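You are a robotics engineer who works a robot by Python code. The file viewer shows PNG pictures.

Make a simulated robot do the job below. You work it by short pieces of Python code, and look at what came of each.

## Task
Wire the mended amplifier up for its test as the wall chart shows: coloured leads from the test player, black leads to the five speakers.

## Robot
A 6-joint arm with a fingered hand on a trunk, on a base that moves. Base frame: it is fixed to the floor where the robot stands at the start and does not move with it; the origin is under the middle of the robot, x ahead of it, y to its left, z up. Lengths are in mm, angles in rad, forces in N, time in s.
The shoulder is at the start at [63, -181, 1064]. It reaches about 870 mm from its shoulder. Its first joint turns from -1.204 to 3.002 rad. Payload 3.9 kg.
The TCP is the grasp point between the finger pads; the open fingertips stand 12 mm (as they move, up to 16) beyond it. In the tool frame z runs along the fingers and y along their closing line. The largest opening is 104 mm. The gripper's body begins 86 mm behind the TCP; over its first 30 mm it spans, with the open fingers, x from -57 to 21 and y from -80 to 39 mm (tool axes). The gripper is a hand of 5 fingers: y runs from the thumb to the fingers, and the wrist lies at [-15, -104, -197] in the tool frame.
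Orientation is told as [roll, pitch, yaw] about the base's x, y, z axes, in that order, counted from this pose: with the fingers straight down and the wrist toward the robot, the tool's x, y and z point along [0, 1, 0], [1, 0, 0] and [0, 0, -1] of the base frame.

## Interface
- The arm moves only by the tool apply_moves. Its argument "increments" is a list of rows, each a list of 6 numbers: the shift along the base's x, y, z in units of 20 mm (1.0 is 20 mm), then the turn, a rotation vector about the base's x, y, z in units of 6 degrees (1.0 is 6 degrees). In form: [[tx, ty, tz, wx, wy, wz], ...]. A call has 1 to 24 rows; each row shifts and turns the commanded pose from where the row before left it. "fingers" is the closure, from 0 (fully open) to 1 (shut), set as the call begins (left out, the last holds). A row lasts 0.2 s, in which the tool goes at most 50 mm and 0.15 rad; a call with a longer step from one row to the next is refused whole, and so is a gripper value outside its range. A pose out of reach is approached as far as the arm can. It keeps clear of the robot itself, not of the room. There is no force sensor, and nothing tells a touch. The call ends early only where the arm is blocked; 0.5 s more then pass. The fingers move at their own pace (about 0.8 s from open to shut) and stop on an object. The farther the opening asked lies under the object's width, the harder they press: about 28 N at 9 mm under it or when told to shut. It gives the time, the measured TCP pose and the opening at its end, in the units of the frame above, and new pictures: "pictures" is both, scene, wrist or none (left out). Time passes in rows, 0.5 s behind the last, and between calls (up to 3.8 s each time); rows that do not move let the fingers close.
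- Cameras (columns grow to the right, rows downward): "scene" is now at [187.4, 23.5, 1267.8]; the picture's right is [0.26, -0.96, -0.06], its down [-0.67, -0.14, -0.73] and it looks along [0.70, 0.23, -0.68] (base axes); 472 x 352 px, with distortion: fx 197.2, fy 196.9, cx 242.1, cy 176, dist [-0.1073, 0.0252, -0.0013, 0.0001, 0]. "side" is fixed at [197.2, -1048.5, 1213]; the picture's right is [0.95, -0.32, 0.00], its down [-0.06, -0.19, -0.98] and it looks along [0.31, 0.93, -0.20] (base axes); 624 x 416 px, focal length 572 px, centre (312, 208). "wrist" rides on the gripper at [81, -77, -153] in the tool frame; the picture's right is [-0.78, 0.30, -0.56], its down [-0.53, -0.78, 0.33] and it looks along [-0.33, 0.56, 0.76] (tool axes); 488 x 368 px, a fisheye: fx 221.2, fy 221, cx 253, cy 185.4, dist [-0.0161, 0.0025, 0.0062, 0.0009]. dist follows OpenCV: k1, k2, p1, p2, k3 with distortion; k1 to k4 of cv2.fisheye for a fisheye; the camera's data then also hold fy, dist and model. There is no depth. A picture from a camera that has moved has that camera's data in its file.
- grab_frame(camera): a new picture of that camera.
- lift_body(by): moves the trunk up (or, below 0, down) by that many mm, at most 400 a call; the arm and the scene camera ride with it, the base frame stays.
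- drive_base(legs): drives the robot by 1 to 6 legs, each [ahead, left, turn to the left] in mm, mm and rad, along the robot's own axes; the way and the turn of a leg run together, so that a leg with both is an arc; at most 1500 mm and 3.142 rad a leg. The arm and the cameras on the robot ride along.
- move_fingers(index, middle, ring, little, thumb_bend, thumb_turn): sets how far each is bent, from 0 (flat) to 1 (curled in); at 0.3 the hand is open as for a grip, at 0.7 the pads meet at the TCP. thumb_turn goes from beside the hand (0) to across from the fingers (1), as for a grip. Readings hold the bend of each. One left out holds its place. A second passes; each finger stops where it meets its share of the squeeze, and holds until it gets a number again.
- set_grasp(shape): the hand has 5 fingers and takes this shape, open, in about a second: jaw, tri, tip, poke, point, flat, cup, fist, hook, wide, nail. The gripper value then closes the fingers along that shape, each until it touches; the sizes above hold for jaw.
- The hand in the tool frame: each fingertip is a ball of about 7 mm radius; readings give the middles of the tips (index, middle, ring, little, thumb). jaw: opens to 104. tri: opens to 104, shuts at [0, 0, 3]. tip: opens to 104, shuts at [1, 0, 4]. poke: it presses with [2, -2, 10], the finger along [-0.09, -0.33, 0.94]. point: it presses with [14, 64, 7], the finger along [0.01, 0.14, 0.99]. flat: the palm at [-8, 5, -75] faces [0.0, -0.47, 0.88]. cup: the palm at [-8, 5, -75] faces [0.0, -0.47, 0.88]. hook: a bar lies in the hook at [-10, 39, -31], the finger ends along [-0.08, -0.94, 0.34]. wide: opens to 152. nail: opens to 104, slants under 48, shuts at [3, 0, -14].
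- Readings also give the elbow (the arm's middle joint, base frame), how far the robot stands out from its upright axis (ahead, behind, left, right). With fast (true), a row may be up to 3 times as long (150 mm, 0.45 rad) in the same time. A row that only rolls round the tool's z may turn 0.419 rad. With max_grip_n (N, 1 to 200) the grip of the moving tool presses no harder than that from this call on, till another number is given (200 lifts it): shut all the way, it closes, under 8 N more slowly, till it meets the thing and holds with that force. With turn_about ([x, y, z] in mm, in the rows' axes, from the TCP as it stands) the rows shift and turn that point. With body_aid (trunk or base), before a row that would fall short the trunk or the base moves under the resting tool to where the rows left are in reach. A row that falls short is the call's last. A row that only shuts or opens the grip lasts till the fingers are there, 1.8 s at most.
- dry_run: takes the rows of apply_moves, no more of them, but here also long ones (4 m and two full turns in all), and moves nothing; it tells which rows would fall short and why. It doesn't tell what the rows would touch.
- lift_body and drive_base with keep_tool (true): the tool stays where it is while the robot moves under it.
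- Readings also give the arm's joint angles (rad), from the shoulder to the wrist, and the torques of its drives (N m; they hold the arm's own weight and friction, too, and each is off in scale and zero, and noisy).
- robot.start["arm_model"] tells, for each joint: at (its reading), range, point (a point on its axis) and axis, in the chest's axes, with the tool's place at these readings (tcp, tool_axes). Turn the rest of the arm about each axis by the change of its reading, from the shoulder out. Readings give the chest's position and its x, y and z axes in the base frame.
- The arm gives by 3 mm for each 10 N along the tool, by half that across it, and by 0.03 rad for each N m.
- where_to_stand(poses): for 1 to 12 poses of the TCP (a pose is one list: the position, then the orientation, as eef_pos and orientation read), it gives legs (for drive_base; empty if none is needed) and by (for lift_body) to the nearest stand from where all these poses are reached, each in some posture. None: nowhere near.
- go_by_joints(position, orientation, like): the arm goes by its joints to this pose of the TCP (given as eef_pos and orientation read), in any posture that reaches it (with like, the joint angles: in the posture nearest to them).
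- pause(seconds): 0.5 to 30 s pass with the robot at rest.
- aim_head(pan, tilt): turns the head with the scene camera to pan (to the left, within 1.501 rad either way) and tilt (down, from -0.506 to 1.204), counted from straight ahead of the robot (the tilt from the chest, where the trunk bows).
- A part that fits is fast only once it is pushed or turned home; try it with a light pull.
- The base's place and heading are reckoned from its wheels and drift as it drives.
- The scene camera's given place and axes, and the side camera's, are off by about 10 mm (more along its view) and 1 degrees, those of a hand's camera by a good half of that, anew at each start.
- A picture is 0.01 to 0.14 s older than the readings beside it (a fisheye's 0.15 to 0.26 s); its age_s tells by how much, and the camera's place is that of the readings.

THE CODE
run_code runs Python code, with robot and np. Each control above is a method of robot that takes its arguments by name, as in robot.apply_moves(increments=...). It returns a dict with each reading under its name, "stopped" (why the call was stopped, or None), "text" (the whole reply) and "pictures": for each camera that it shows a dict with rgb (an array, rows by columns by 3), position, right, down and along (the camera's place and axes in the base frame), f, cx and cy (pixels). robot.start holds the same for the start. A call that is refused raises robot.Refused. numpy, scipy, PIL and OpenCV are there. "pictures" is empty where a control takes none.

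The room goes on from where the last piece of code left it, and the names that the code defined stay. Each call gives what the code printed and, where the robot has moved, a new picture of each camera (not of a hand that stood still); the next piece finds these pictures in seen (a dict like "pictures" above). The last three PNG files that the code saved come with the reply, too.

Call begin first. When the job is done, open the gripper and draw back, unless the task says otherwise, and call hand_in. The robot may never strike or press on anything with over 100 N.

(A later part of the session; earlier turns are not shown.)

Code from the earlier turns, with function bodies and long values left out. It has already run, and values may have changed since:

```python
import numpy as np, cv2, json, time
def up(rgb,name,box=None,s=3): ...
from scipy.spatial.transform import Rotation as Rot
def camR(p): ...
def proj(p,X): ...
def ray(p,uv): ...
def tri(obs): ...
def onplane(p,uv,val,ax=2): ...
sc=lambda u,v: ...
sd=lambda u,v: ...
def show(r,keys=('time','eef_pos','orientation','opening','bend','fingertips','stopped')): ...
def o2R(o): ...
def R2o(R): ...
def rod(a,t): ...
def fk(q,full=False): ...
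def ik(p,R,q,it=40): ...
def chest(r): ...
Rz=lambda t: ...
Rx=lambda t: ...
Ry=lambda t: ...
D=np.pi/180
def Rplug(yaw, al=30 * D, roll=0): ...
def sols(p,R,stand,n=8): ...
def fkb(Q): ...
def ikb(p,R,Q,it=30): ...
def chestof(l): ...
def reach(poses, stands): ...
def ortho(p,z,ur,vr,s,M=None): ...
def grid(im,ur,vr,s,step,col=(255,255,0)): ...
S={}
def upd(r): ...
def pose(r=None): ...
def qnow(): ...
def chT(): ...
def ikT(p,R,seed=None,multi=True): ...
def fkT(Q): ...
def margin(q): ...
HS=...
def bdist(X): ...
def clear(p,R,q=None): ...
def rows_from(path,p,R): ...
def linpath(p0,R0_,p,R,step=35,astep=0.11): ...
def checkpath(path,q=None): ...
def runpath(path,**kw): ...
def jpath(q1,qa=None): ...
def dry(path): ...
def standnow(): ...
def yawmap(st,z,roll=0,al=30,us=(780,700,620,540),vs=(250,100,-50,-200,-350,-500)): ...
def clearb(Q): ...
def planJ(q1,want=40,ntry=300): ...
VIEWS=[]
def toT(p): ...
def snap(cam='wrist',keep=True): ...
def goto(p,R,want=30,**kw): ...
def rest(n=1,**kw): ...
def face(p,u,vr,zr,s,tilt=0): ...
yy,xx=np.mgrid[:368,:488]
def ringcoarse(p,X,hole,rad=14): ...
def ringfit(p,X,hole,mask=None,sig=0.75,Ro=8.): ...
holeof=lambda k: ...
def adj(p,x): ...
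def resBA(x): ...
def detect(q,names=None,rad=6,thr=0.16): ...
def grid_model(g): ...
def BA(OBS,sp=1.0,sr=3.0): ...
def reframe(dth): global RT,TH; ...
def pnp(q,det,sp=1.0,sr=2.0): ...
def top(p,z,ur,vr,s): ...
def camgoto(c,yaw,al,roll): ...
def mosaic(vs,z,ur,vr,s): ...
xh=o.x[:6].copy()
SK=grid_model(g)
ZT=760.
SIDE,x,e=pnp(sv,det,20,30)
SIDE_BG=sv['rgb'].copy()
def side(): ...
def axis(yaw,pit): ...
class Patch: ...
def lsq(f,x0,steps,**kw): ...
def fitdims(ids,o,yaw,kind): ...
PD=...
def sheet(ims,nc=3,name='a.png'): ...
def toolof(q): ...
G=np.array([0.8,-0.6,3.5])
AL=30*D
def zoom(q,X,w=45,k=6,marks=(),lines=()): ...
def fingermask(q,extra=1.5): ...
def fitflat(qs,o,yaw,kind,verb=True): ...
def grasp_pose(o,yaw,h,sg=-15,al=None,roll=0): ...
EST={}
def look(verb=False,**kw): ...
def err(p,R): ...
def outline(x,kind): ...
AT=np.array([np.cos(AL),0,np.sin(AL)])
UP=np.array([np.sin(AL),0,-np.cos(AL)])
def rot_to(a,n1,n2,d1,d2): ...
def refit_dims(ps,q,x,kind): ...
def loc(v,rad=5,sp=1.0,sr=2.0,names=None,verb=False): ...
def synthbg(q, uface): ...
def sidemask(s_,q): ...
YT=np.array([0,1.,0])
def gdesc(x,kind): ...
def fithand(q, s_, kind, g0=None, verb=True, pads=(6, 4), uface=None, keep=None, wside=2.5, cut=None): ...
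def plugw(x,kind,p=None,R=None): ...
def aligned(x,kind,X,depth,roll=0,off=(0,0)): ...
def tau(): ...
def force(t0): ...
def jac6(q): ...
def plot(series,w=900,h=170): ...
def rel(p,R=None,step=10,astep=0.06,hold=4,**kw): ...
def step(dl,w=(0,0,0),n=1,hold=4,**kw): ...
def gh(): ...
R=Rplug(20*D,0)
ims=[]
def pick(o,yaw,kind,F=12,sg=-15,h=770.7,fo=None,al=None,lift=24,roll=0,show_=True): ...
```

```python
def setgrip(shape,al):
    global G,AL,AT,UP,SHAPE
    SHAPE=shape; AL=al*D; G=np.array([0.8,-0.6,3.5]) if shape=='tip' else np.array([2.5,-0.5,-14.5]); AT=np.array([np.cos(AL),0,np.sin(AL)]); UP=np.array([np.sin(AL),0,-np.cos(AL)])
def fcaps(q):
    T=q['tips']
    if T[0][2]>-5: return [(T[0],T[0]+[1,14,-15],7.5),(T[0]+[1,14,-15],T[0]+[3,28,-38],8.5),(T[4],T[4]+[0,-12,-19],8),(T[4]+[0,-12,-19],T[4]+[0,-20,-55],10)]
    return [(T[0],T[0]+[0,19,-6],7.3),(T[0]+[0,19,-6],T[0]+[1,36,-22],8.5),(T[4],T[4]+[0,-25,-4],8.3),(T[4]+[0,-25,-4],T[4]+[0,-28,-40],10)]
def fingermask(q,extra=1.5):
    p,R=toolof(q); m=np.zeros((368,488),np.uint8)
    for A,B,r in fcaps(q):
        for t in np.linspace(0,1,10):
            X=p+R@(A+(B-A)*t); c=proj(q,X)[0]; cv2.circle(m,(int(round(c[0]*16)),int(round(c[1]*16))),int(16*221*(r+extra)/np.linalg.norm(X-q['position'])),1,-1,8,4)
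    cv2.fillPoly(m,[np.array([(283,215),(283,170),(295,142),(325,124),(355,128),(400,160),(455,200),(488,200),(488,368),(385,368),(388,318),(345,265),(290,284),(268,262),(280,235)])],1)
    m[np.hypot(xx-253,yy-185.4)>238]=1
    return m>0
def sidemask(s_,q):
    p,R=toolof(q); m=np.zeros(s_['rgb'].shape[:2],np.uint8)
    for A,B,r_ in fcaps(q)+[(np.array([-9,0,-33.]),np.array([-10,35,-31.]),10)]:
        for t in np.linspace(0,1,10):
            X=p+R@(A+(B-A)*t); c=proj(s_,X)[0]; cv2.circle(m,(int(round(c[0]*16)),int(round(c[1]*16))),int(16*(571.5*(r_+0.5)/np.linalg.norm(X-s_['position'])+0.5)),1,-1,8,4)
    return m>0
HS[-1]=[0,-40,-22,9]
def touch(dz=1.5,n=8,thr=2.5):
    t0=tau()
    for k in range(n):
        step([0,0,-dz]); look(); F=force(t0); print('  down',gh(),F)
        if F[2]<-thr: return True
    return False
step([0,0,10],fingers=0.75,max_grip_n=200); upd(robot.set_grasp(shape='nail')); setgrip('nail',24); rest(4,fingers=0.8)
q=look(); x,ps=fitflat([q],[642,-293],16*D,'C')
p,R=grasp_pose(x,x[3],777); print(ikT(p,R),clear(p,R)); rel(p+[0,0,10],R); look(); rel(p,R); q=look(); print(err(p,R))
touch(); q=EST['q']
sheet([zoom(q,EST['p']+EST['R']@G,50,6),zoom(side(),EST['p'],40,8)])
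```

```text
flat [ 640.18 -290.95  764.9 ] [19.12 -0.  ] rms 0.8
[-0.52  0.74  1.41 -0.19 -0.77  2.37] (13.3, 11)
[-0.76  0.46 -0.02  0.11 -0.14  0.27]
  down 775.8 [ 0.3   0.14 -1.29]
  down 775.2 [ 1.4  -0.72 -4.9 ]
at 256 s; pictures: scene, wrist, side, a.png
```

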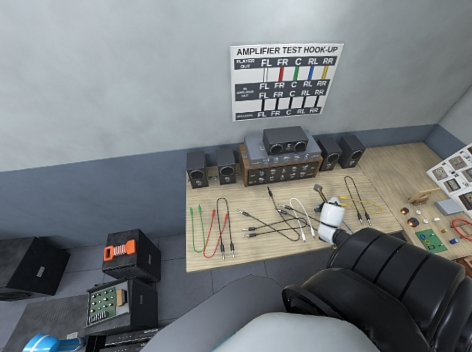

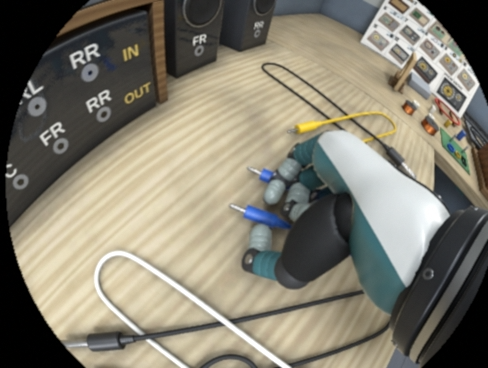

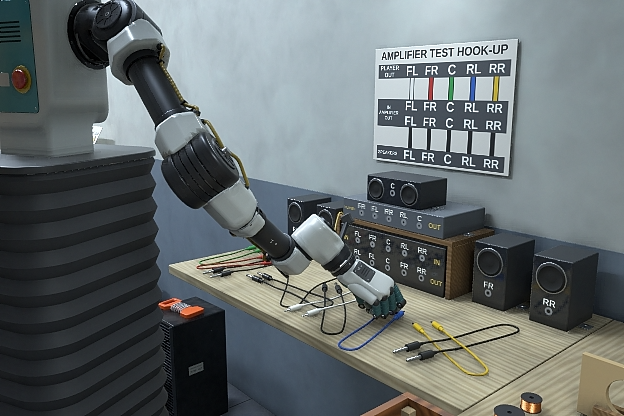

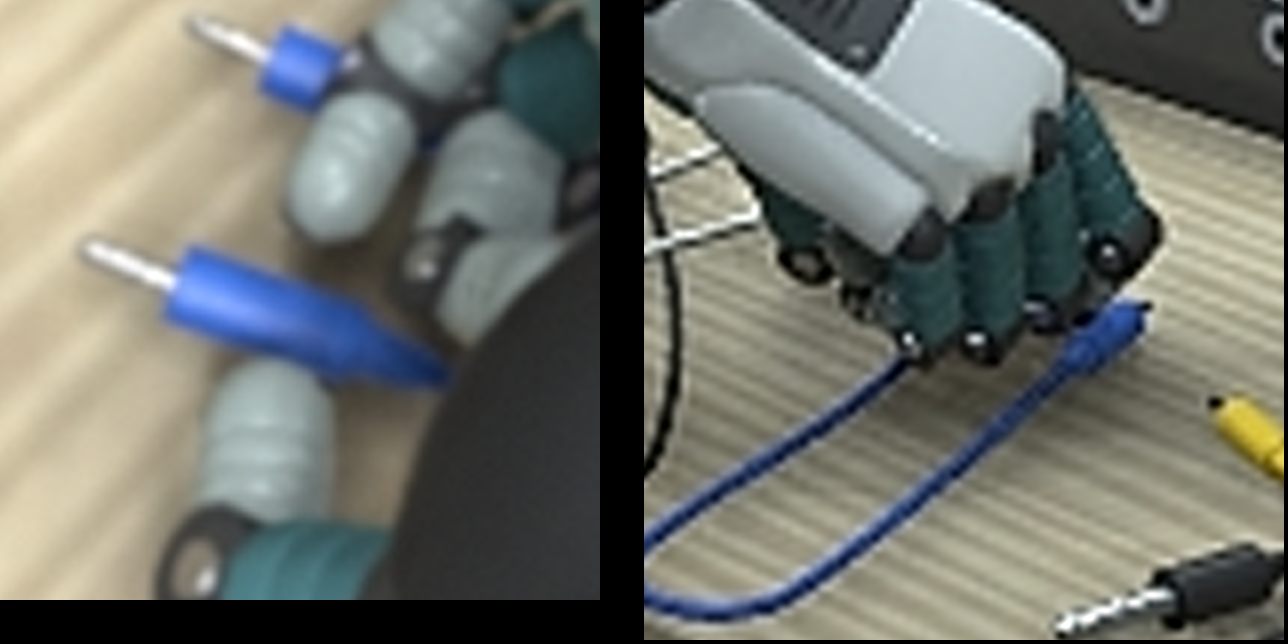

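```python
step([0,0,40],n=3,hold=1)
def profR(p,flip=0):
    los=np.array(p)-SIDE['position']; los/=np.linalg.norm(los); y=los; z=np.array([0,0,-1.]); z-=y*(z@y); z/=np.linalg.norm(z); return np.stack([np.cross(y,z),y,z],1)
for p in ([430,-420,1000],[480,-350,950],[520,-300,900],[560,-250,880],[600,-150,860]):
    R=profR(p); qq=ikT(p,R); print(p,qq,None if qq is None else clear(np.array(p),R,qq))
    if qq is not None and margin(qq)>0.05: break
goto(p,R); rest(4); q=look(True)
def prof():
    s_=side(); p,R=EST['p'],EST['R']; sc_=0.2; X,Zt=np.meshgrid(np.arange(-80,110,sc_),np.arange(-190,20,sc_))
    uv=proj(s_,p+np.stack([X,0*X,Zt],-1).reshape(-1,3)@R.T).reshape(X.shape+(2,)).astype(np.float32); im=cv2.remap(s_['rgb'],uv[...,0],uv[...,1],cv2.INTER_CUBIC)
    im=np.clip(255*(im/255.)**0.65,0,255).astype(np.uint8)
    for x_ in range(-80,110,10):
        for z_ in range(-190,20,10): cv2.circle(im,(int((x_+80)/sc_),int((z_+190)/sc_)),3 if x_%50==0 and z_%50==0 else 1,(255,0,0),-1)
    return im
a=prof(); r=upd(robot.move_fingers(middle=1,ring=1,little=1)); show(S); rest(2); b=prof(); show(S); sheet([a,b],2)
```

```text
[430, -420, 1000] None None
[480, -350, 950] None None
[520, -300, 900] None None
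[560, -250, 880] None None
[600, -150, 860] None None
no IK [ 600. -150.  860.]
loc 167 7 [-0.58 -0.13  0.52 -0.03 -1.18 -0.76] 0.07
{'time': 258.7, 'eef_pos': [694.0, -26.1, 798.9], 'orientation': [0.42, 0.002, -0.833], 'opening': 21.3, 'bend': [0.72, 1.0, 1.0, 1.0, 0.5, 1.0], 'fingertips': [[1.8, 17.8, -14.4], [-9.9, -7.2, -58.1], [-25.6, -10.8, -61.9], [-35.7, -8.6, -67.0], [2.1, -17.9, -15.1]], 'stopped': None}
{'time': 259.2, 'eef_pos': [694.0, -26.1, 798.9], 'orientation': [0.42, 0.002, -0.833], 'opening': 21.3, 'bend': [0.72, 1.0, 1.0, 1.0, 0.5, 1.0], 'fingertips': [[1.8, 17.8, -14.4], [-9.9, -7.2, -58.1], [-25.6, -10.8, -61.9], [-35.7, -8.6, -67.0], [2.1, -17.9, -15.1]], 'stopped': None}
at 259 s; pictures: scene, wrist, side, a.png
```

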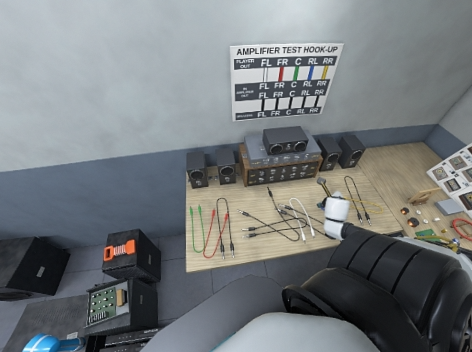

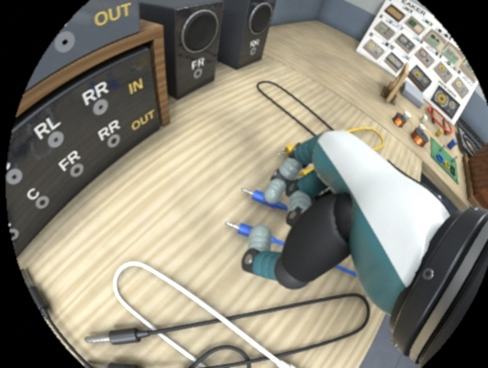

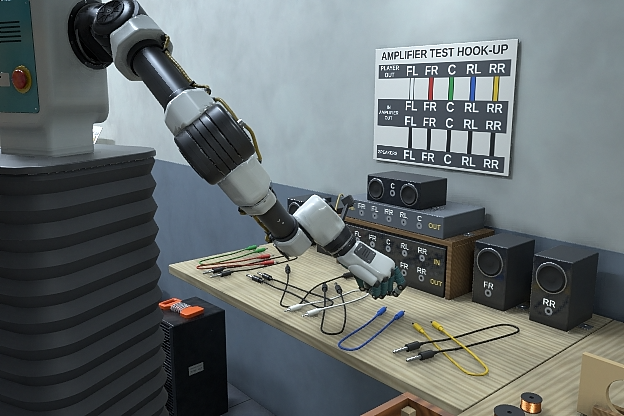

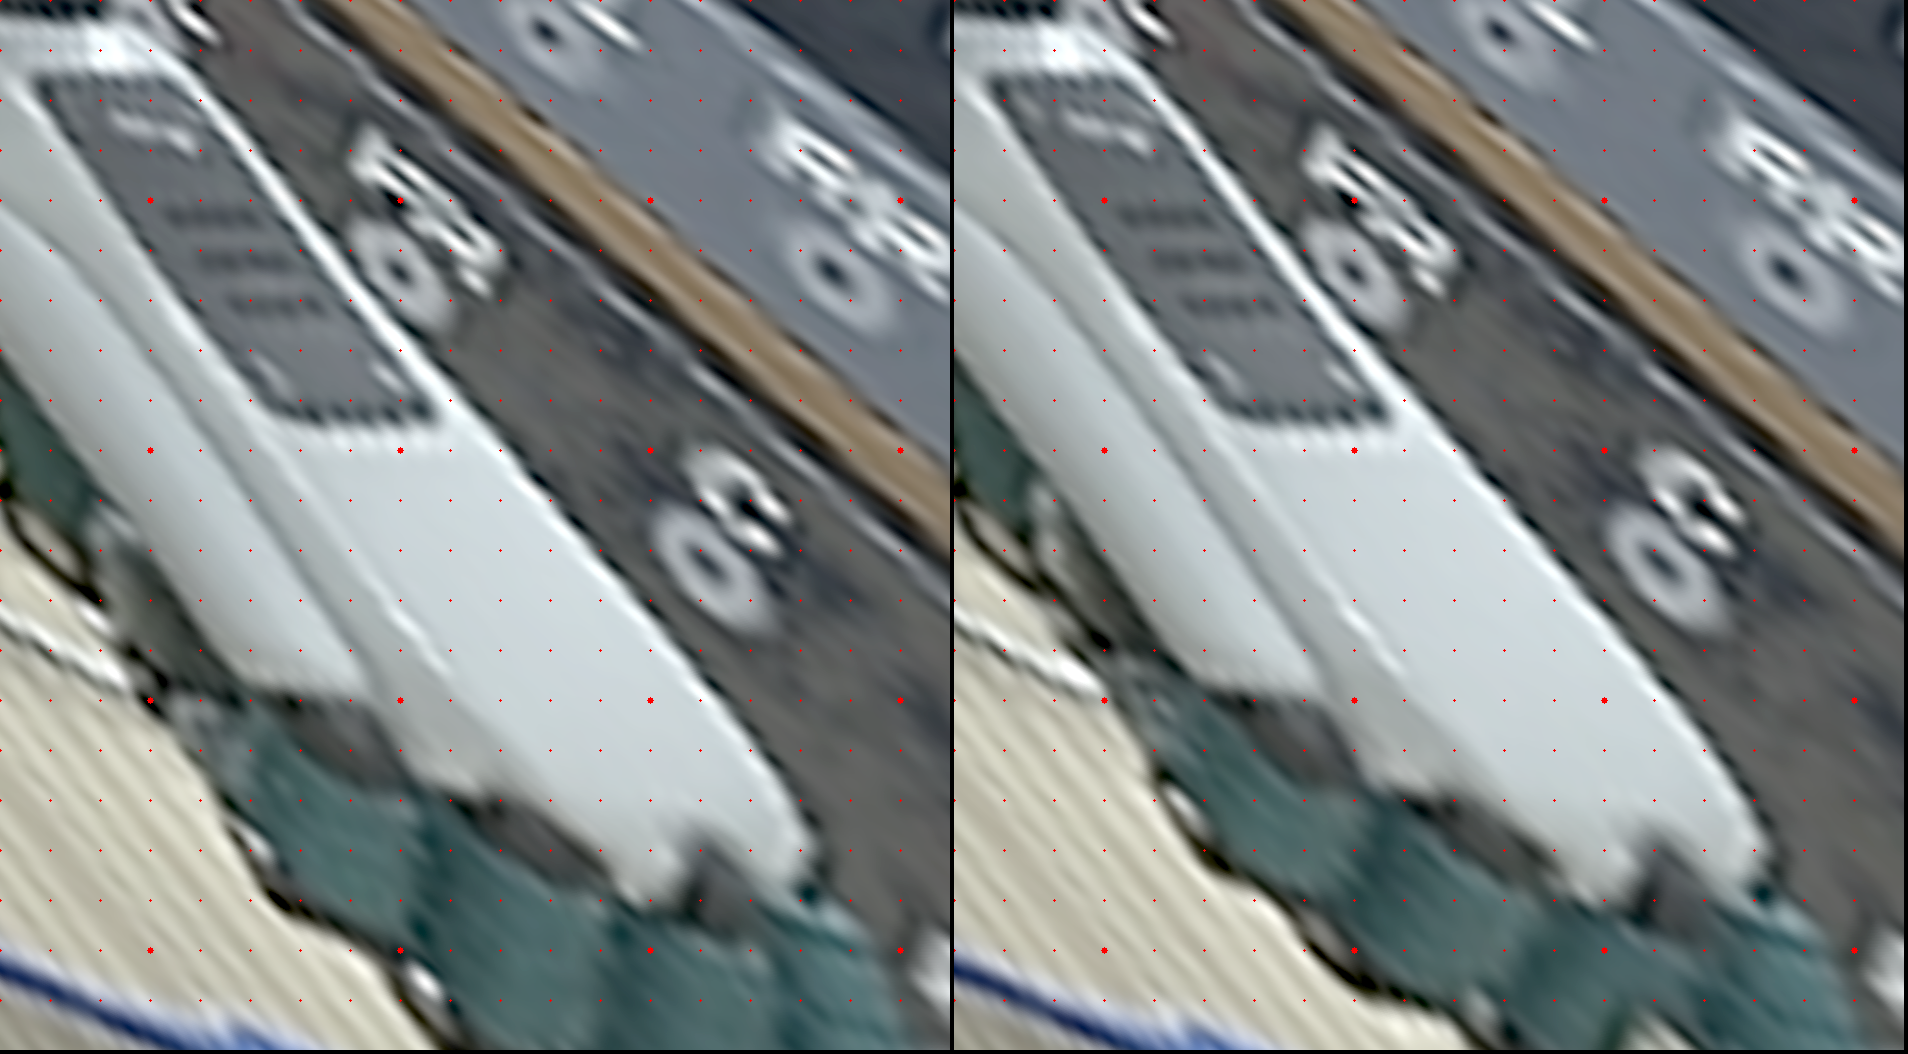

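```python
for al in (10,22,28,34):
    p,R=grasp_pose([745,-300],70*D,779+(al>30)*3,0,al*D)
    if goto(p+[0,0,8],R) is None: continue
    rest(3); look(); rel(p,R); look(); print('tilt',al,gh(),S['bend']); t0=tau()
    for k in range(9):
        step([0,0,-1.5]); look(); F=force(t0)
        if F[2]<-3: break
    print('   contact',gh(),F); step([0,0,12],hold=1)
```

```text
tilt 10 780.1 [0.72, 1.0, 1.0, 1.0, 0.5, 1.0]
   contact 768.0 [ 2.01 -0.54 -3.57]
tilt 22 779.4 [0.72, 1.0, 1.0, 1.0, 0.5, 1.0]
   contact 768.0 [ 0.64  0.34 -3.29]
tilt 28 778.8 [0.72, 1.0, 1.0, 1.0, 0.5, 1.0]
   contact 768.3 [ 1.77  2.69 -3.83]
no IK [ 747.53 -294.5   776.58]
at 305 s; pictures: scene, wrist, side
```

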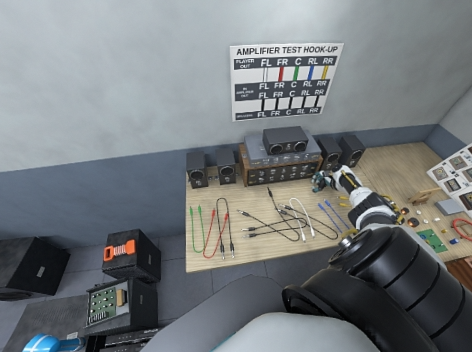

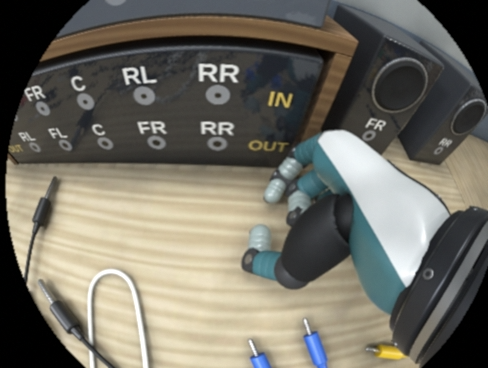

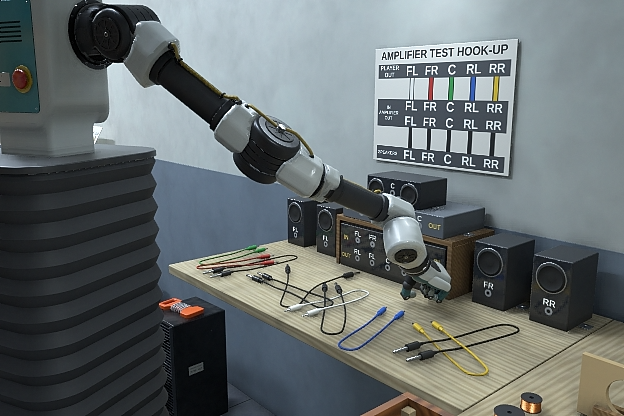

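```python
setgrip('nail',28)
def opennail(kind,extra=9):
    rest(3,fingers=1-(2*PD[kind]['rb']+extra)/104,max_grip_n=200); upd(robot.move_fingers(middle=1,ring=1,little=1))
def pickn(o,yaw,kind,F=5,sg=-15,lift=24,h=768.2,extra=9,hover=True):
    p,R=grasp_pose(o,yaw,h,sg); qq=ikT(p,R); qq2=ikT(p+[0,0,26],R)
    if qq is None or qq2 is None or min(margin(qq),margin(qq2))<0.03: print('unreachable',qq,qq2); return None
    if goto(p+[0,0,26],R) is None: return None
    opennail(kind,extra); q=look(); x,ps=fitflat([q],o,yaw,kind); p,R=grasp_pose(x,x[3],h,sg)
    rel(p+[0,0,11],R); q=look(); x,ps=fitflat([q],x,x[3],kind); ims=[ps[0].pic(3)]; p,R=grasp_pose(x,x[3],h,sg); t0=tau()
    rel(p,R,step=6); q=look(); e=err(p,R); Fz=force(t0)[2]; print('at',e,gh(),round(Fz,1))
    if np.abs(e[:3]).max()>0.7 and Fz>-3: rel(p,R); q=look(); Fz=force(t0)[2]; print('at',err(p,R),gh(),round(Fz,1))
    ims.append(zoom(q,EST['p']+R@G,45,4))
    if gh()>h+1.5: print('HIGH'); sheet(ims,4); return None
    rest(7,fingers=1.0,max_grip_n=F); rest(3); q=look(); print('shut',S['opening'],S['fingertips'][0],S['fingertips'][4],gh(),force(t0)); ims.append(zoom(q,EST['p']+R@G,45,4))
    x0=np.r_[G-sg*AT-(gh()-ZT-PD[kind]['rb'])*UP,0,0]; x0,_=fithand(q,None,kind,x0,keep=x0)
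    step([0,0,lift],n=3); q=look(); print('lifted',S['opening'],S['fingertips'][0],S['fingertips'][4]); ims.append(zoom(q,EST['p']+R@G,45,4))
    sheet(ims,4)
    if S['opening']<1.0: print('EMPTY'); return None
    x0,_=fithand(q,None,kind,x0,keep=x0); return x0
x,ps=fitflat([loc(VIEWS[-1])],[748,-89],-3*D,'K')
step([0,0,20]); xg=pickn(x,x[3],'K')
```

```text
flat [746.84 -87.37 765.97] [1.72 0.11] rms 1.79
no path [736.46 -88.18 780.22]
at 306 s; pictures: scene, wrist, side
```

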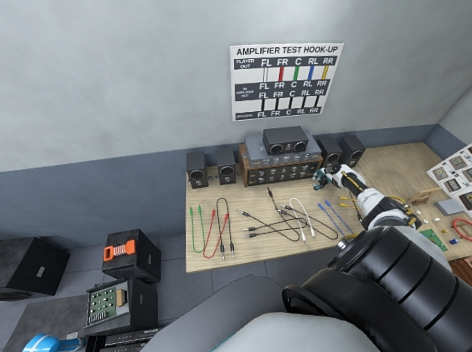

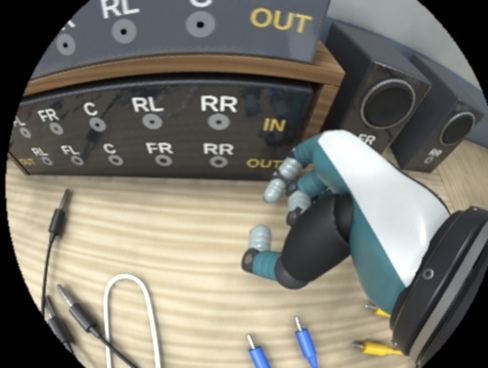

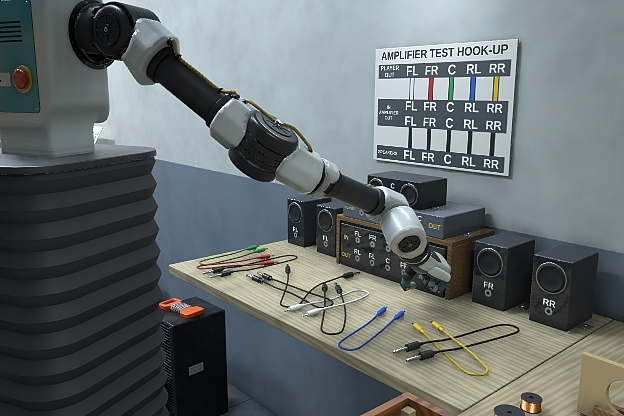

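```python
HS=np.array([[77,-77,-145,20],[-15,-71,-153,48],[-15,-104,-197,60],[-15,-35,-120,38],[8,20,-88,16],[-45,20,-85,16],[-18,20,-90,18],[0,-30,-80,18],[0,-42,-50,13],
 [-46,25,-48,9],[-42,0,-48,9],[-27,30,-38,9],[-26,0,-40,9],[-10,30,-33,9],[-9,0,-35,9],[3,48,-36,9],[2,-42,-19,9]],float)
def clearb(Q):
    p,R,ps=fkT(Q); X=p[:,None]+np.einsum('nij,kj->nki',R,np.vstack([HS[:,:3],[G,G+40*AT-3*UP]])); rr=np.r_[HS[:,3],8,4]
    d=(bdist(X)-rr).min(1)
    L=np.concatenate([np.linspace(ps[:,2],ps[:,3],2,axis=1),np.linspace(ps[:,3],ps[:,4],4,axis=1)],1)
    b=np.array(standnow()[:2]); body=np.linalg.norm(X[...,:2]-b,axis=-1).min(1)-290
    return np.minimum(np.minimum(d,(bdist(L)-65).min(1)),body),p
def goto(p,R,want=25,**kw):
    p=np.array(p,float); p0,Rs=pose(); q1=ikT(p,R)
    if q1 is None: print('no IK',p); return None
    if clear(p,R)[0]<0: print('goal collides',clear(p,R)); return None
    pa=linpath(p0,Rs,p,R); ck=checkpath(pa); c0=min(clear(p0,Rs,qnow())[0],clear(p,R,q1)[0])
    if not(ck['ok'] and ck['jump']<0.3 and ck['clear'][0]>=min(want,c0-4) and ck['margin']>0.02):
        pa=planJ(q1,want) or planJ(q1,want*0.6,600)
        if pa is None: print('no path',p,ck); return None
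        pa[-1]=(p,R)
    r=runpath(pa,**kw); EST['p'],EST['R']=p,R; return r
xg=pickn(x,x[3],'K')
```

```text
flat [748.83 -85.18 765.97] [ 4.91 -0.17] rms 1.02
flat [748.71 -85.28 766.01] [5.29 0.01] rms 1.21
at [-0.21 -0.18  0.36  0.23 -0.19 -0.06] 768.5 -1.8
shut 9.3 [2.7, 11.4, -14.4] [3.6, -12.8, -15.5] 768.5 [ 0.44 -0.25 -2.51]
hand s=-15.4 y=0.7 up=-2.6 yaw=-3.5 pitch=0.0 tip [45.  -2.  -2.5] rms 1.1
lifted 9.3 [3.4, 11.3, -12.8] [3.6, -12.8, -15.5]
hand s=-15.3 y=0.8 up=-2.6 yaw=-3.7 pitch=0.1 tip [44.8 -2.1 -2.5] rms 1.21
at 320 s; pictures: scene, wrist, side, a.png
```

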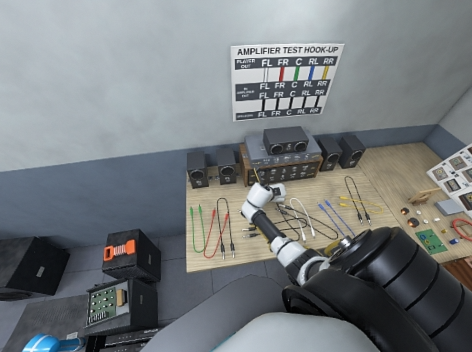

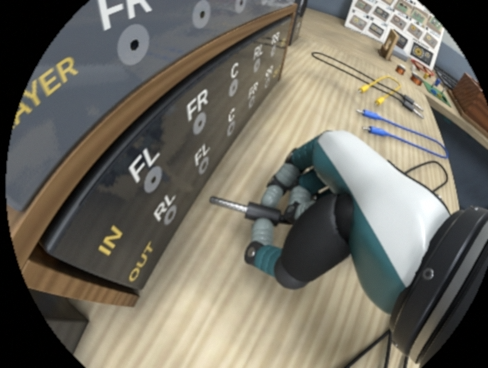

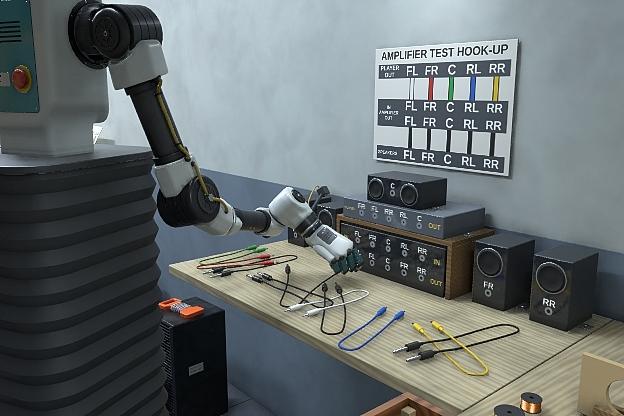

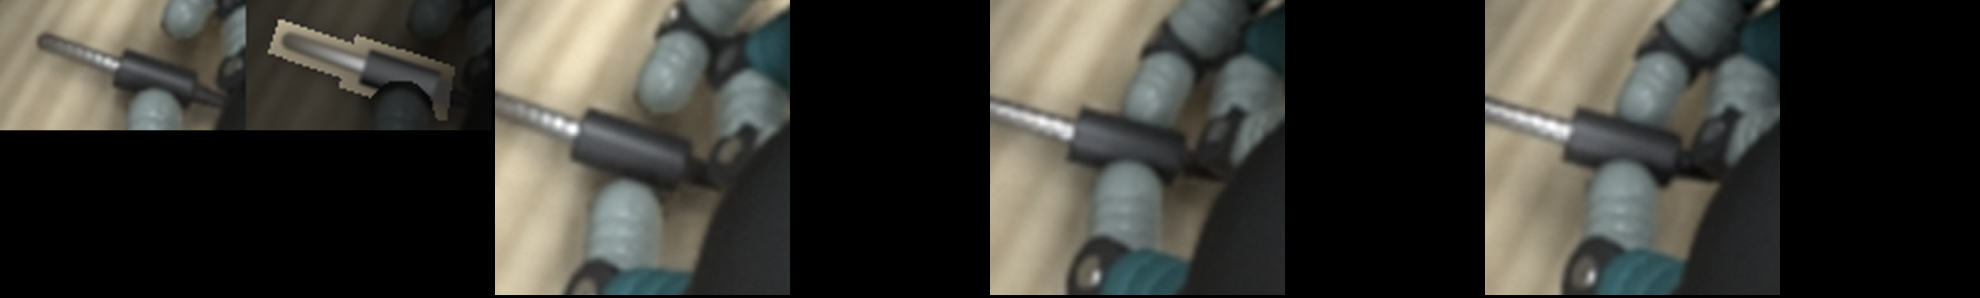

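```python
def fithand(q,s_,kind,g0=None,verb=True,pads=(6,4),uface=None,keep=None,wside=2.5,cut=None):
    d=PD[kind]; up0=-8.4+d['rb']; x=np.r_[G+15*AT+up0*UP,0,0] if g0 is None else np.array(g0,float); p,R=toolof(q)
    mk=lambda x:(p+R@x[:3],R@rot_to(AT,YT,UP,x[3],x[4]),d)
    bg=None if uface is None else synthbg(q,uface); fm=fingermask(q,0.8)
    if cut is not None:
        uv=np.stack([xx,yy],-1)[165:265,175:290].reshape(-1,2); dd=ray(q,uv); o_,a_,_=mk(x); t=((o_-q['position'])@dd.T); fm=fm.copy(); fm[165:265,175:290]|=((q['position'][0]+dd[:,0]*t)>cut).reshape(100,115)
    for pad in pads:
        ps=[Patch(q,*mk(x),mask=fm,pad=pad,ss=2,smin=-d['lb']+1,bg=bg)]
        if s_ is not None: ps.append(Patch(s_,*mk(x),mask=sidemask(s_,q),pad=max(2.2,pad*0.5),ss=5,smin=-10,w=wside,bg=SIDE_BG if uface else None))
        def f(x):
            a=rot_to(AT,YT,UP,x[3],x[4]); c=x[:3]+a*((G-x[:3])@a)-G
            pr=list(np.repeat([(c@UP-up0)*0.8,x[4]*6],50))
            if keep is not None: pr=list(np.repeat([(x[:3]-keep[:3])@UP*3,(x[4]-keep[4])*100],400))
            return np.r_[np.concatenate([pp.res(*mk(x)) for pp in ps]),pr]
        x,r,sd=lsq(f,x,[.15,.15,.15,.005,.005],n=10)
    if verb: print('hand',gdesc(x,kind),'rms',r.std().round(2))
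    return x,ps
ims=[]
for p,y,F in (([690,-110,776],-22,5),([695,-110,774],-10,10),([690,-110,776],-22,10)):
    R=Rplug(y*D,AL); rel(p,R,step=20,astep=.1,fingers=1.0,max_grip_n=F); q=look(); s_=side(); x1,ps=fithand(q,s_,'K',xg); ims+=[ps[0].pic(4),ps[1].pic(12)]; print(S['opening'])
sheet(ims,2)
```

```text
hand s=-15.5 y=1.7 up=-3.4 yaw=-5.6 pitch=2.7 tip [45.1 -2.7 -1.3] rms 1.86
9.3
hand s=-15.7 y=1.1 up=-2.5 yaw=-5.5 pitch=1.5 tip [45.2 -3.2 -1.3] rms 1.46
9.2
hand s=-15.5 y=1.1 up=-2.3 yaw=-6.1 pitch=2.4 tip [45.1 -3.7 -0.5] rms 1.86
9.2
at 325 s; pictures: scene, wrist, side, a.png
```

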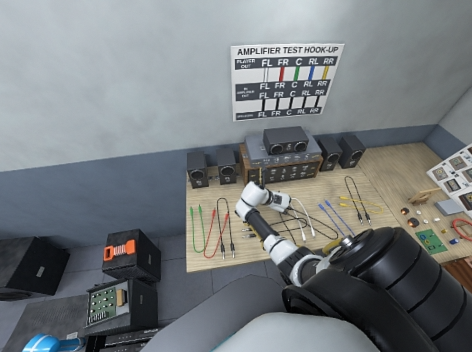

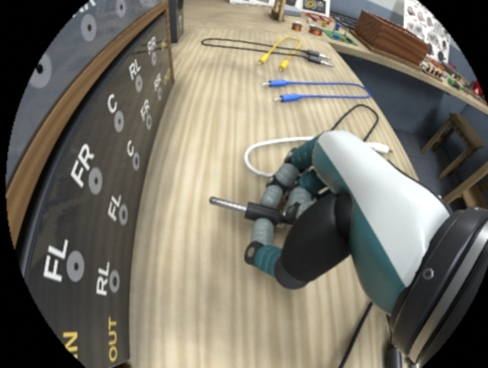

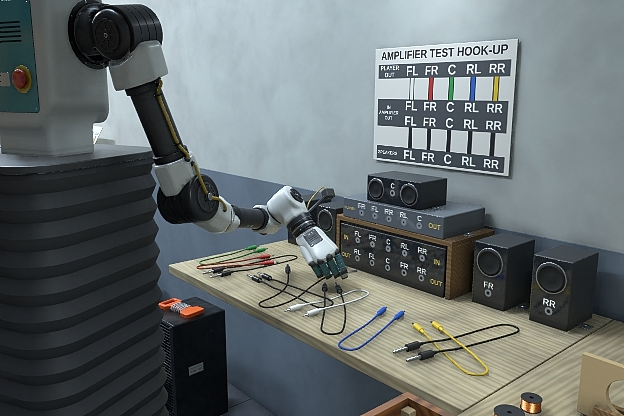

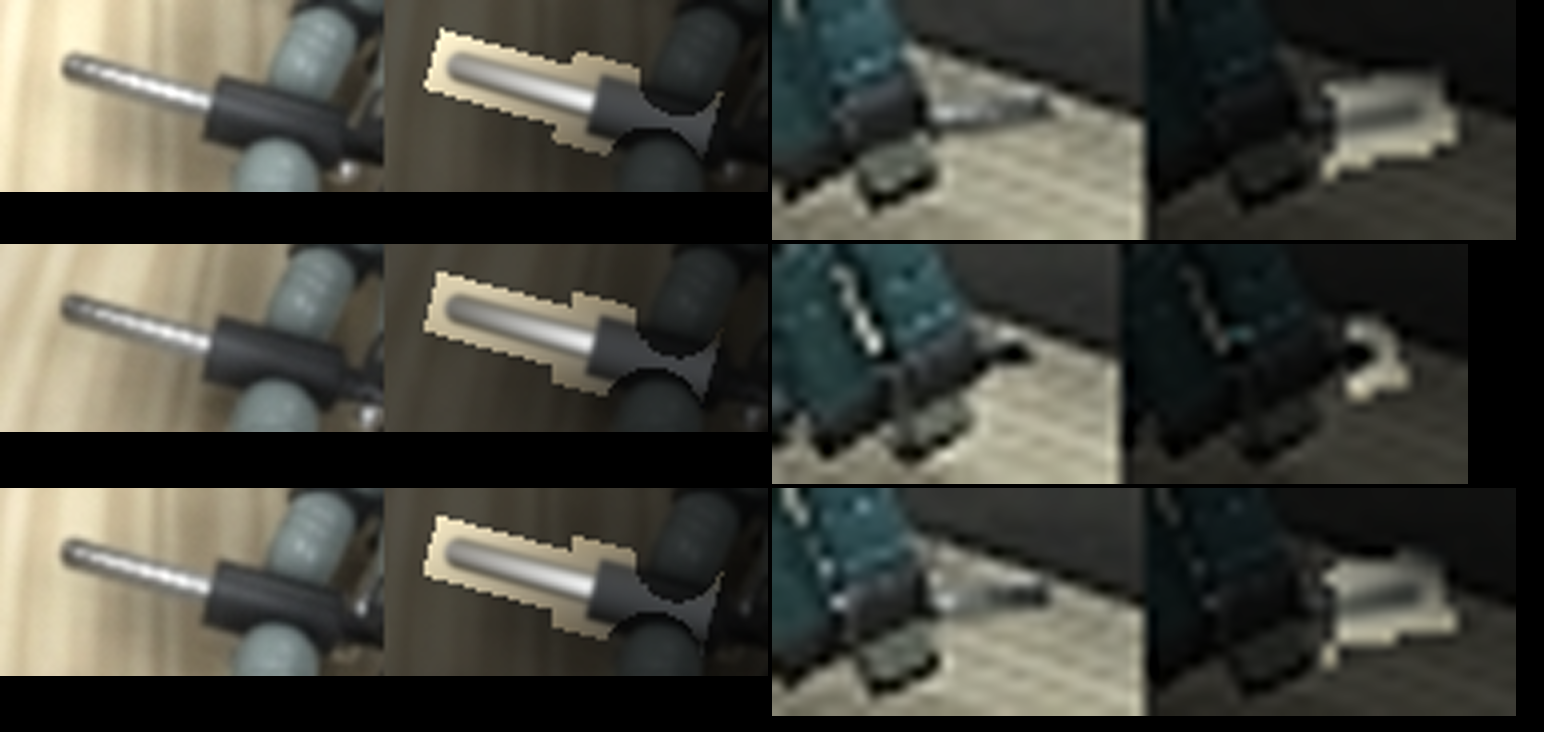

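```python
HS[0]=[82,-85,-156,20]
def aligned(x,kind,X,depth,roll=0,off=(0,0)):
    a=rot_to(AT,YT,UP,x[3],x[4]); R=Rplug(0,AL,roll); aw=R@a; w=np.cross(aw,[1,0,0]); R=Rot.from_rotvec(w/max(np.linalg.norm(w),1e-9)*np.arcsin(np.linalg.norm(w))).as_matrix()@R
    return np.array(X)+[depth,off[0],off[1]]-R@(x[:3]+a*PD[kind]['lp']),R
def meas(kind,X,cut=None,verb=False):
    global xg,PS
    q=look(); xg,PS=fithand(q,None,kind,xg,uface=X[0],keep=xg,pads=(5,),verb=verb,cut=cut); t_,a_=plugw(xg,kind); return t_-X,a_,q
xg=x1.copy(); xg[4]=2.0*D; X=SK['outFL']; kind='K'
p,R=aligned(xg,kind,X,-14); rel(p,R,step=15,astep=.1)
for dep in (-8,-4,-2.5):
    e,a_,q=meas(kind,X,verb=True); print(e,a_,len(q['det'])); step([dep-e[0],-e[1],-e[2]])
e,a_,q=meas(kind,X,verb=True); print(e,a_,len(q['det']),clear(EST['p'],EST['R'])); t0=tau(); ims=[zoom(q,X,30,6,[X+e,X])]
for k in range(4):
    step([2,0,0]); e,a_,q=meas(kind,X,cut=X[0]-2); F=force(t0); print(e,a_,len(q['det']),F); ims.append(zoom(q,X,30,6,[X+e,X]))
    if F[0]>4: break
sheet(ims,5)
```

```text
hand s=-15.4 y=0.9 up=-2.2 yaw=-5.7 pitch=2.0 tip [44.9 -3.5 -0.7] rms 1.05
[-14.61   0.51  -0.79] [ 1.   -0.01  0.01] 5
hand s=-15.4 y=0.9 up=-2.2 yaw=-5.6 pitch=2.0 tip [44.9 -3.5 -0.7] rms 1.02
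[-7.69 -0.57  0.01] [ 1.   -0.01  0.01] 3
hand s=-15.4 y=0.9 up=-2.3 yaw=-5.7 pitch=2.0 tip [44.9 -3.5 -0.7] rms 1.14
[-4.37 -0.47 -0.22] [ 1.   -0.01  0.01] 2
hand s=-15.3 y=0.9 up=-2.3 yaw=-5.7 pitch=2.0 tip [44.8 -3.5 -0.7] rms 1.25
[-2.28  0.2   0.  ] [ 1.   -0.01  0.01] 2 (10.9, 0)
[-0.05 -0.95  0.95] [ 1.   -0.04  0.01] 1 [ 0.15 -0.26 -0.32]
[ 1.98 -0.51  1.35] [ 1.   -0.04  0.01] 1 [ 0.21 -0.24 -0.18]
[ 4.21 -0.45  0.56] [ 1.   -0.04  0.01] 1 [ 0.96 -1.27 -0.78]
[ 4.65 -0.34  1.29] [ 1.   -0.04  0.01] 0 [ 1.28 -1.14 -0.73]
at 335 s; pictures: scene, wrist, side, a.png
```

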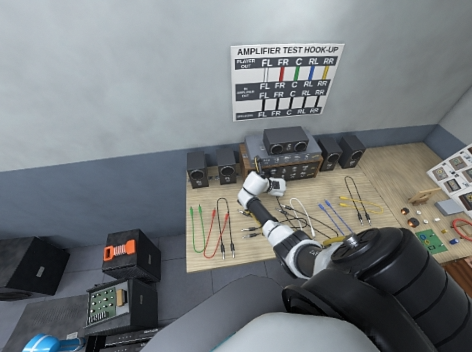

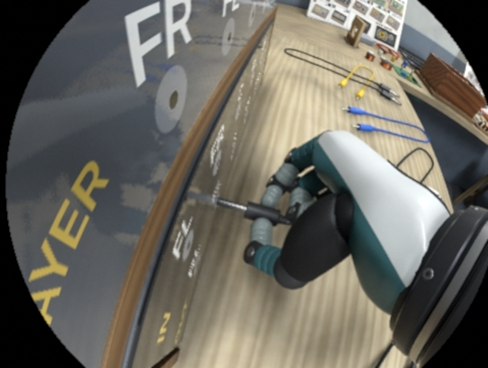

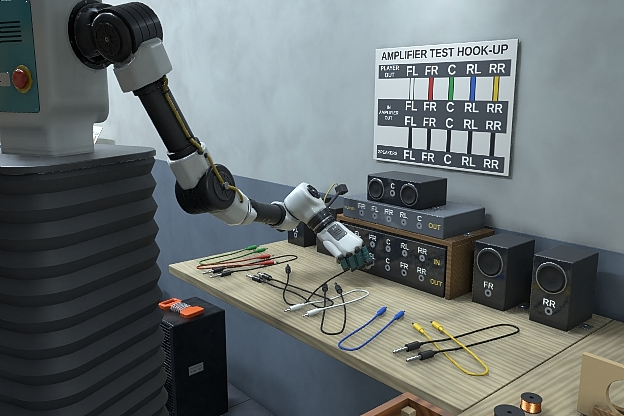

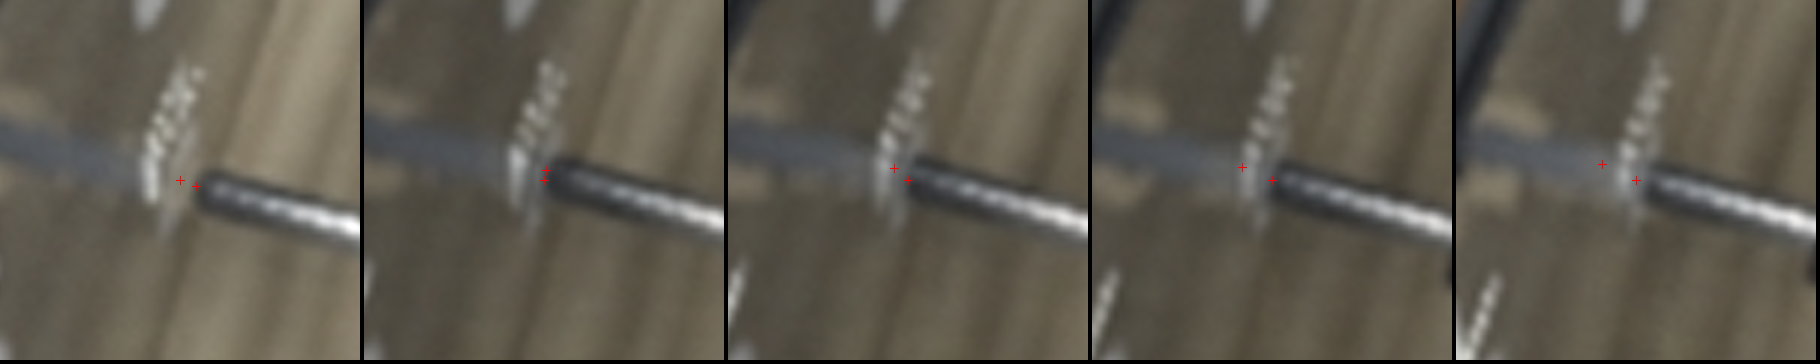

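```python
def pivot(dal,adv,hold=4,**kw):
    c=EST['p']+EST['R']@(G-2.4*UP); M=Ry(-dal*D); R=M@EST['R']; p=c+[adv,0,0]+M@(EST['p']-c); return rel(p,R,step=3,astep=0.03,hold=hold,**kw)
def gpt(): return EST['p']+EST['R']@G
ims=[]
for dal,adv in ((3,3),(4,4),(4,5),(2,4),(0,3),(0,3)):
    pivot(dal,adv); q=look(); F=force(t0); print(gpt()-X,len(q['det']),F,clear(EST['p'],EST['R']),S['opening']); ims.append(zoom(q,gpt()+[15,0,0],45,3))
    if F[0]>12: break
sheet(ims,6)
```

```text
[-36.23   1.56   1.74] 1 [ 0.93 -0.48 -0.21] (8.3, 0) 9.2
[-34.17   1.42   1.27] 3 [ 3.4  -0.38 -0.82] (16.4, 0) 7.5
[-29.68   1.     1.37] 5 [ 4.06  0.46 -0.79] (15.1, 16) 7.5
[-27.28   1.06   1.71] 4 [ 6.22  0.45 -0.83] (12.7, 16) 7.5
[-25.2    0.63   1.61] 4 [ 8.1   0.02 -0.06] (10.6, 16) 7.8
[-23.3    0.49   1.87] 3 [10.05  0.4  -0.05] (8.6, 16) 8.2
at 343 s; pictures: scene, wrist, side, a.png
```

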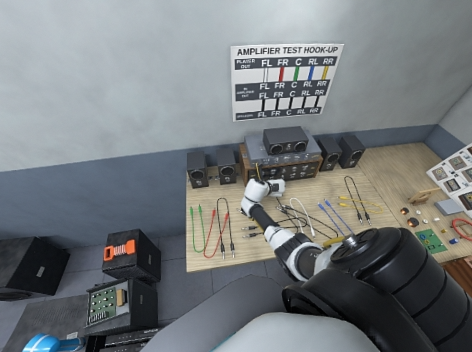

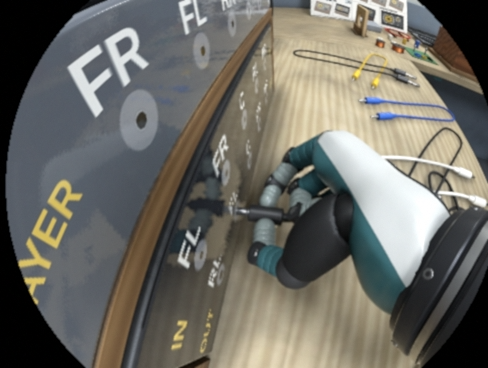

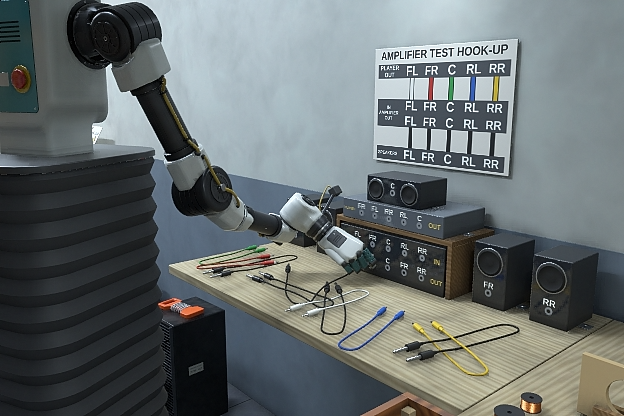

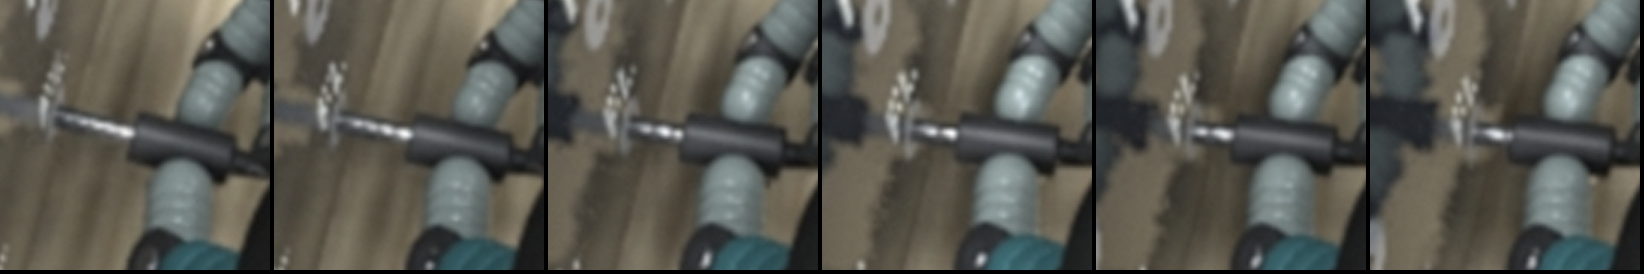

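```python
ims=[]; rest(3,fingers=1.0,max_grip_n=20)
for k in range(8):
    step([2,0,0]); q=look(); F=force(t0); print(gpt()-X,len(q['det']),F,S['opening'],S['fingertips'][0],S['fingertips'][4]); ims.append(zoom(q,gpt()+[10,0,0],35,5))
    if F[0]>24 or (gpt()-X)[0]>-13.5: break
sheet(ims,4)
```

```text
[-19.62   1.     2.88] 1 [ 8.08 -1.59 -2.43] 7.3 [2.9, 11.6, -12.4] [-2.7, -11.9, -17.0]
[-19.44   1.03   2.71] 1 [10.01 -1.09 -3.08] 7.4 [2.9, 11.6, -12.4] [-2.7, -11.9, -17.0]
[-18.94   1.01   3.05] 1 [12.84 -1.72 -3.56] 8.1 [2.9, 11.6, -12.4] [-2.7, -11.9, -17.0]
[-15.1    1.14   2.37] 0 [11.17 -1.12 -1.65] 7.9 [2.9, 11.6, -12.4] [-2.7, -11.9, -17.0]
[-13.28   1.72   1.6 ] 0 [10.98 -1.16 -1.77] 7.9 [2.9, 11.6, -12.4] [-2.7, -11.9, -17.0]
at 349 s; pictures: scene, wrist, side, a.png
```

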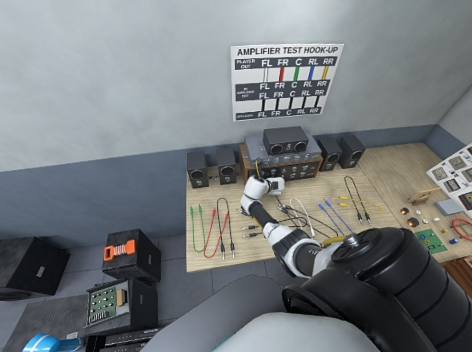

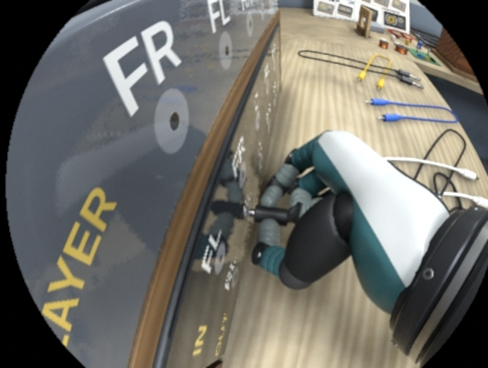

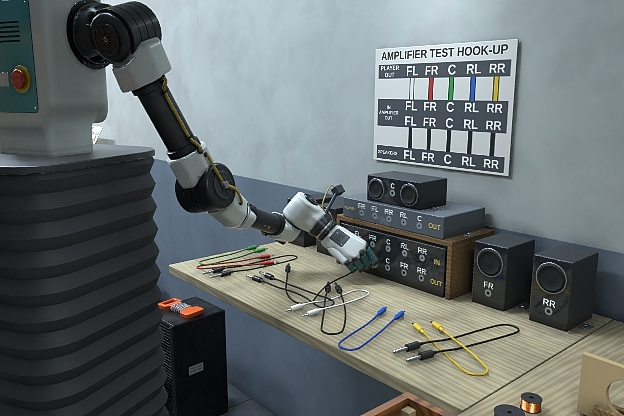

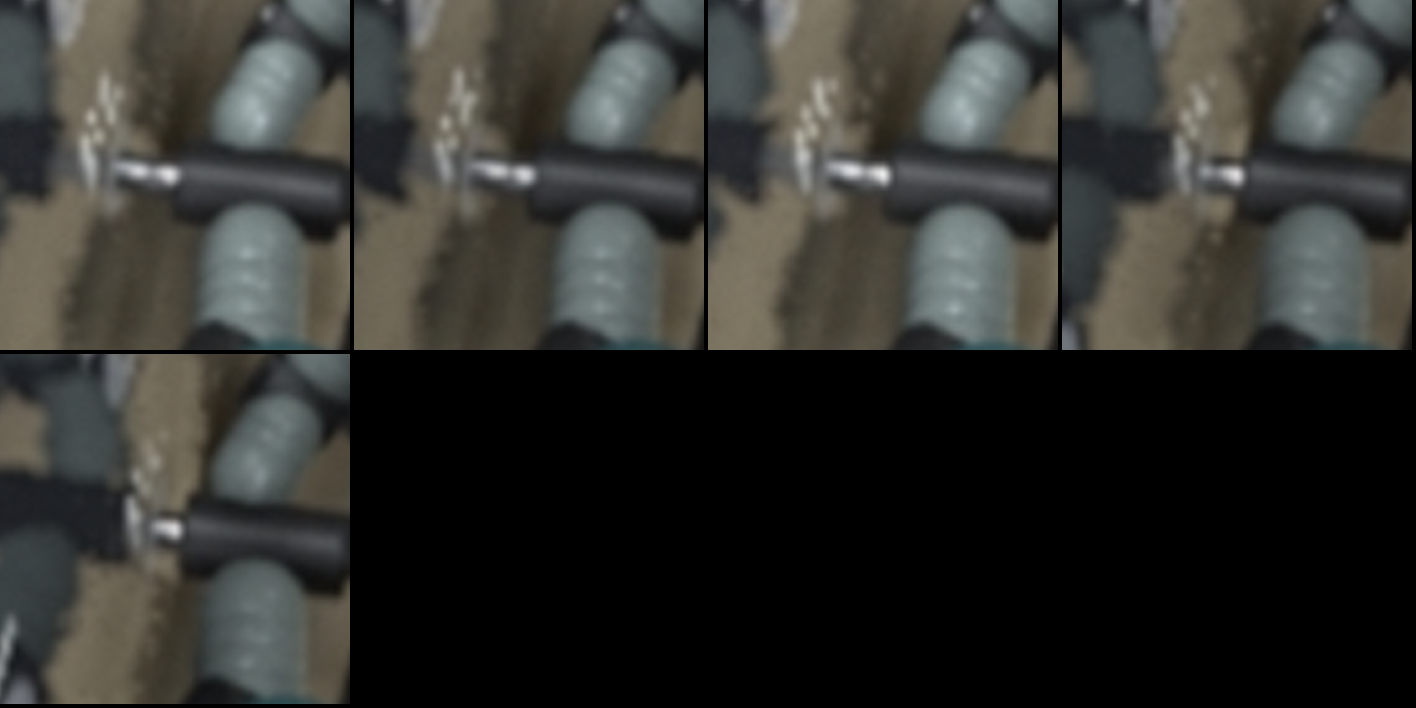

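```python
ims=[]
for k in range(4):
    step([2,0,0]); q=look(); F=force(t0); print(gpt()-X,len(q['det']),F,S['opening'],S['fingertips'][0],S['fingertips'][4]); ims.append(zoom(q,gpt()+[5,0,0],30,7))
    if F[0]>18: break
sheet(ims,4)
```

```text
[-12.85   1.49   3.2 ] 0 [12.54 -1.64 -3.73] 7.5 [2.9, 11.6, -12.4] [-2.7, -11.9, -17.0]
[-10.38   1.12   1.69] 0 [10.44  0.42 -1.56] 7.8 [2.9, 11.6, -12.4] [-2.7, -11.9, -17.0]
[-9.8   0.98  1.42] 0 [13.59 -1.49 -3.72] 7.6 [2.9, 11.6, -12.4] [-2.7, -11.9, -17.0]
[-9.32  2.5   2.31] 0 [15.57 -0.6  -2.26] 7.7 [2.9, 11.6, -12.4] [-2.7, -11.9, -17.0]
at 354 s; pictures: scene, wrist, side, a.png
```

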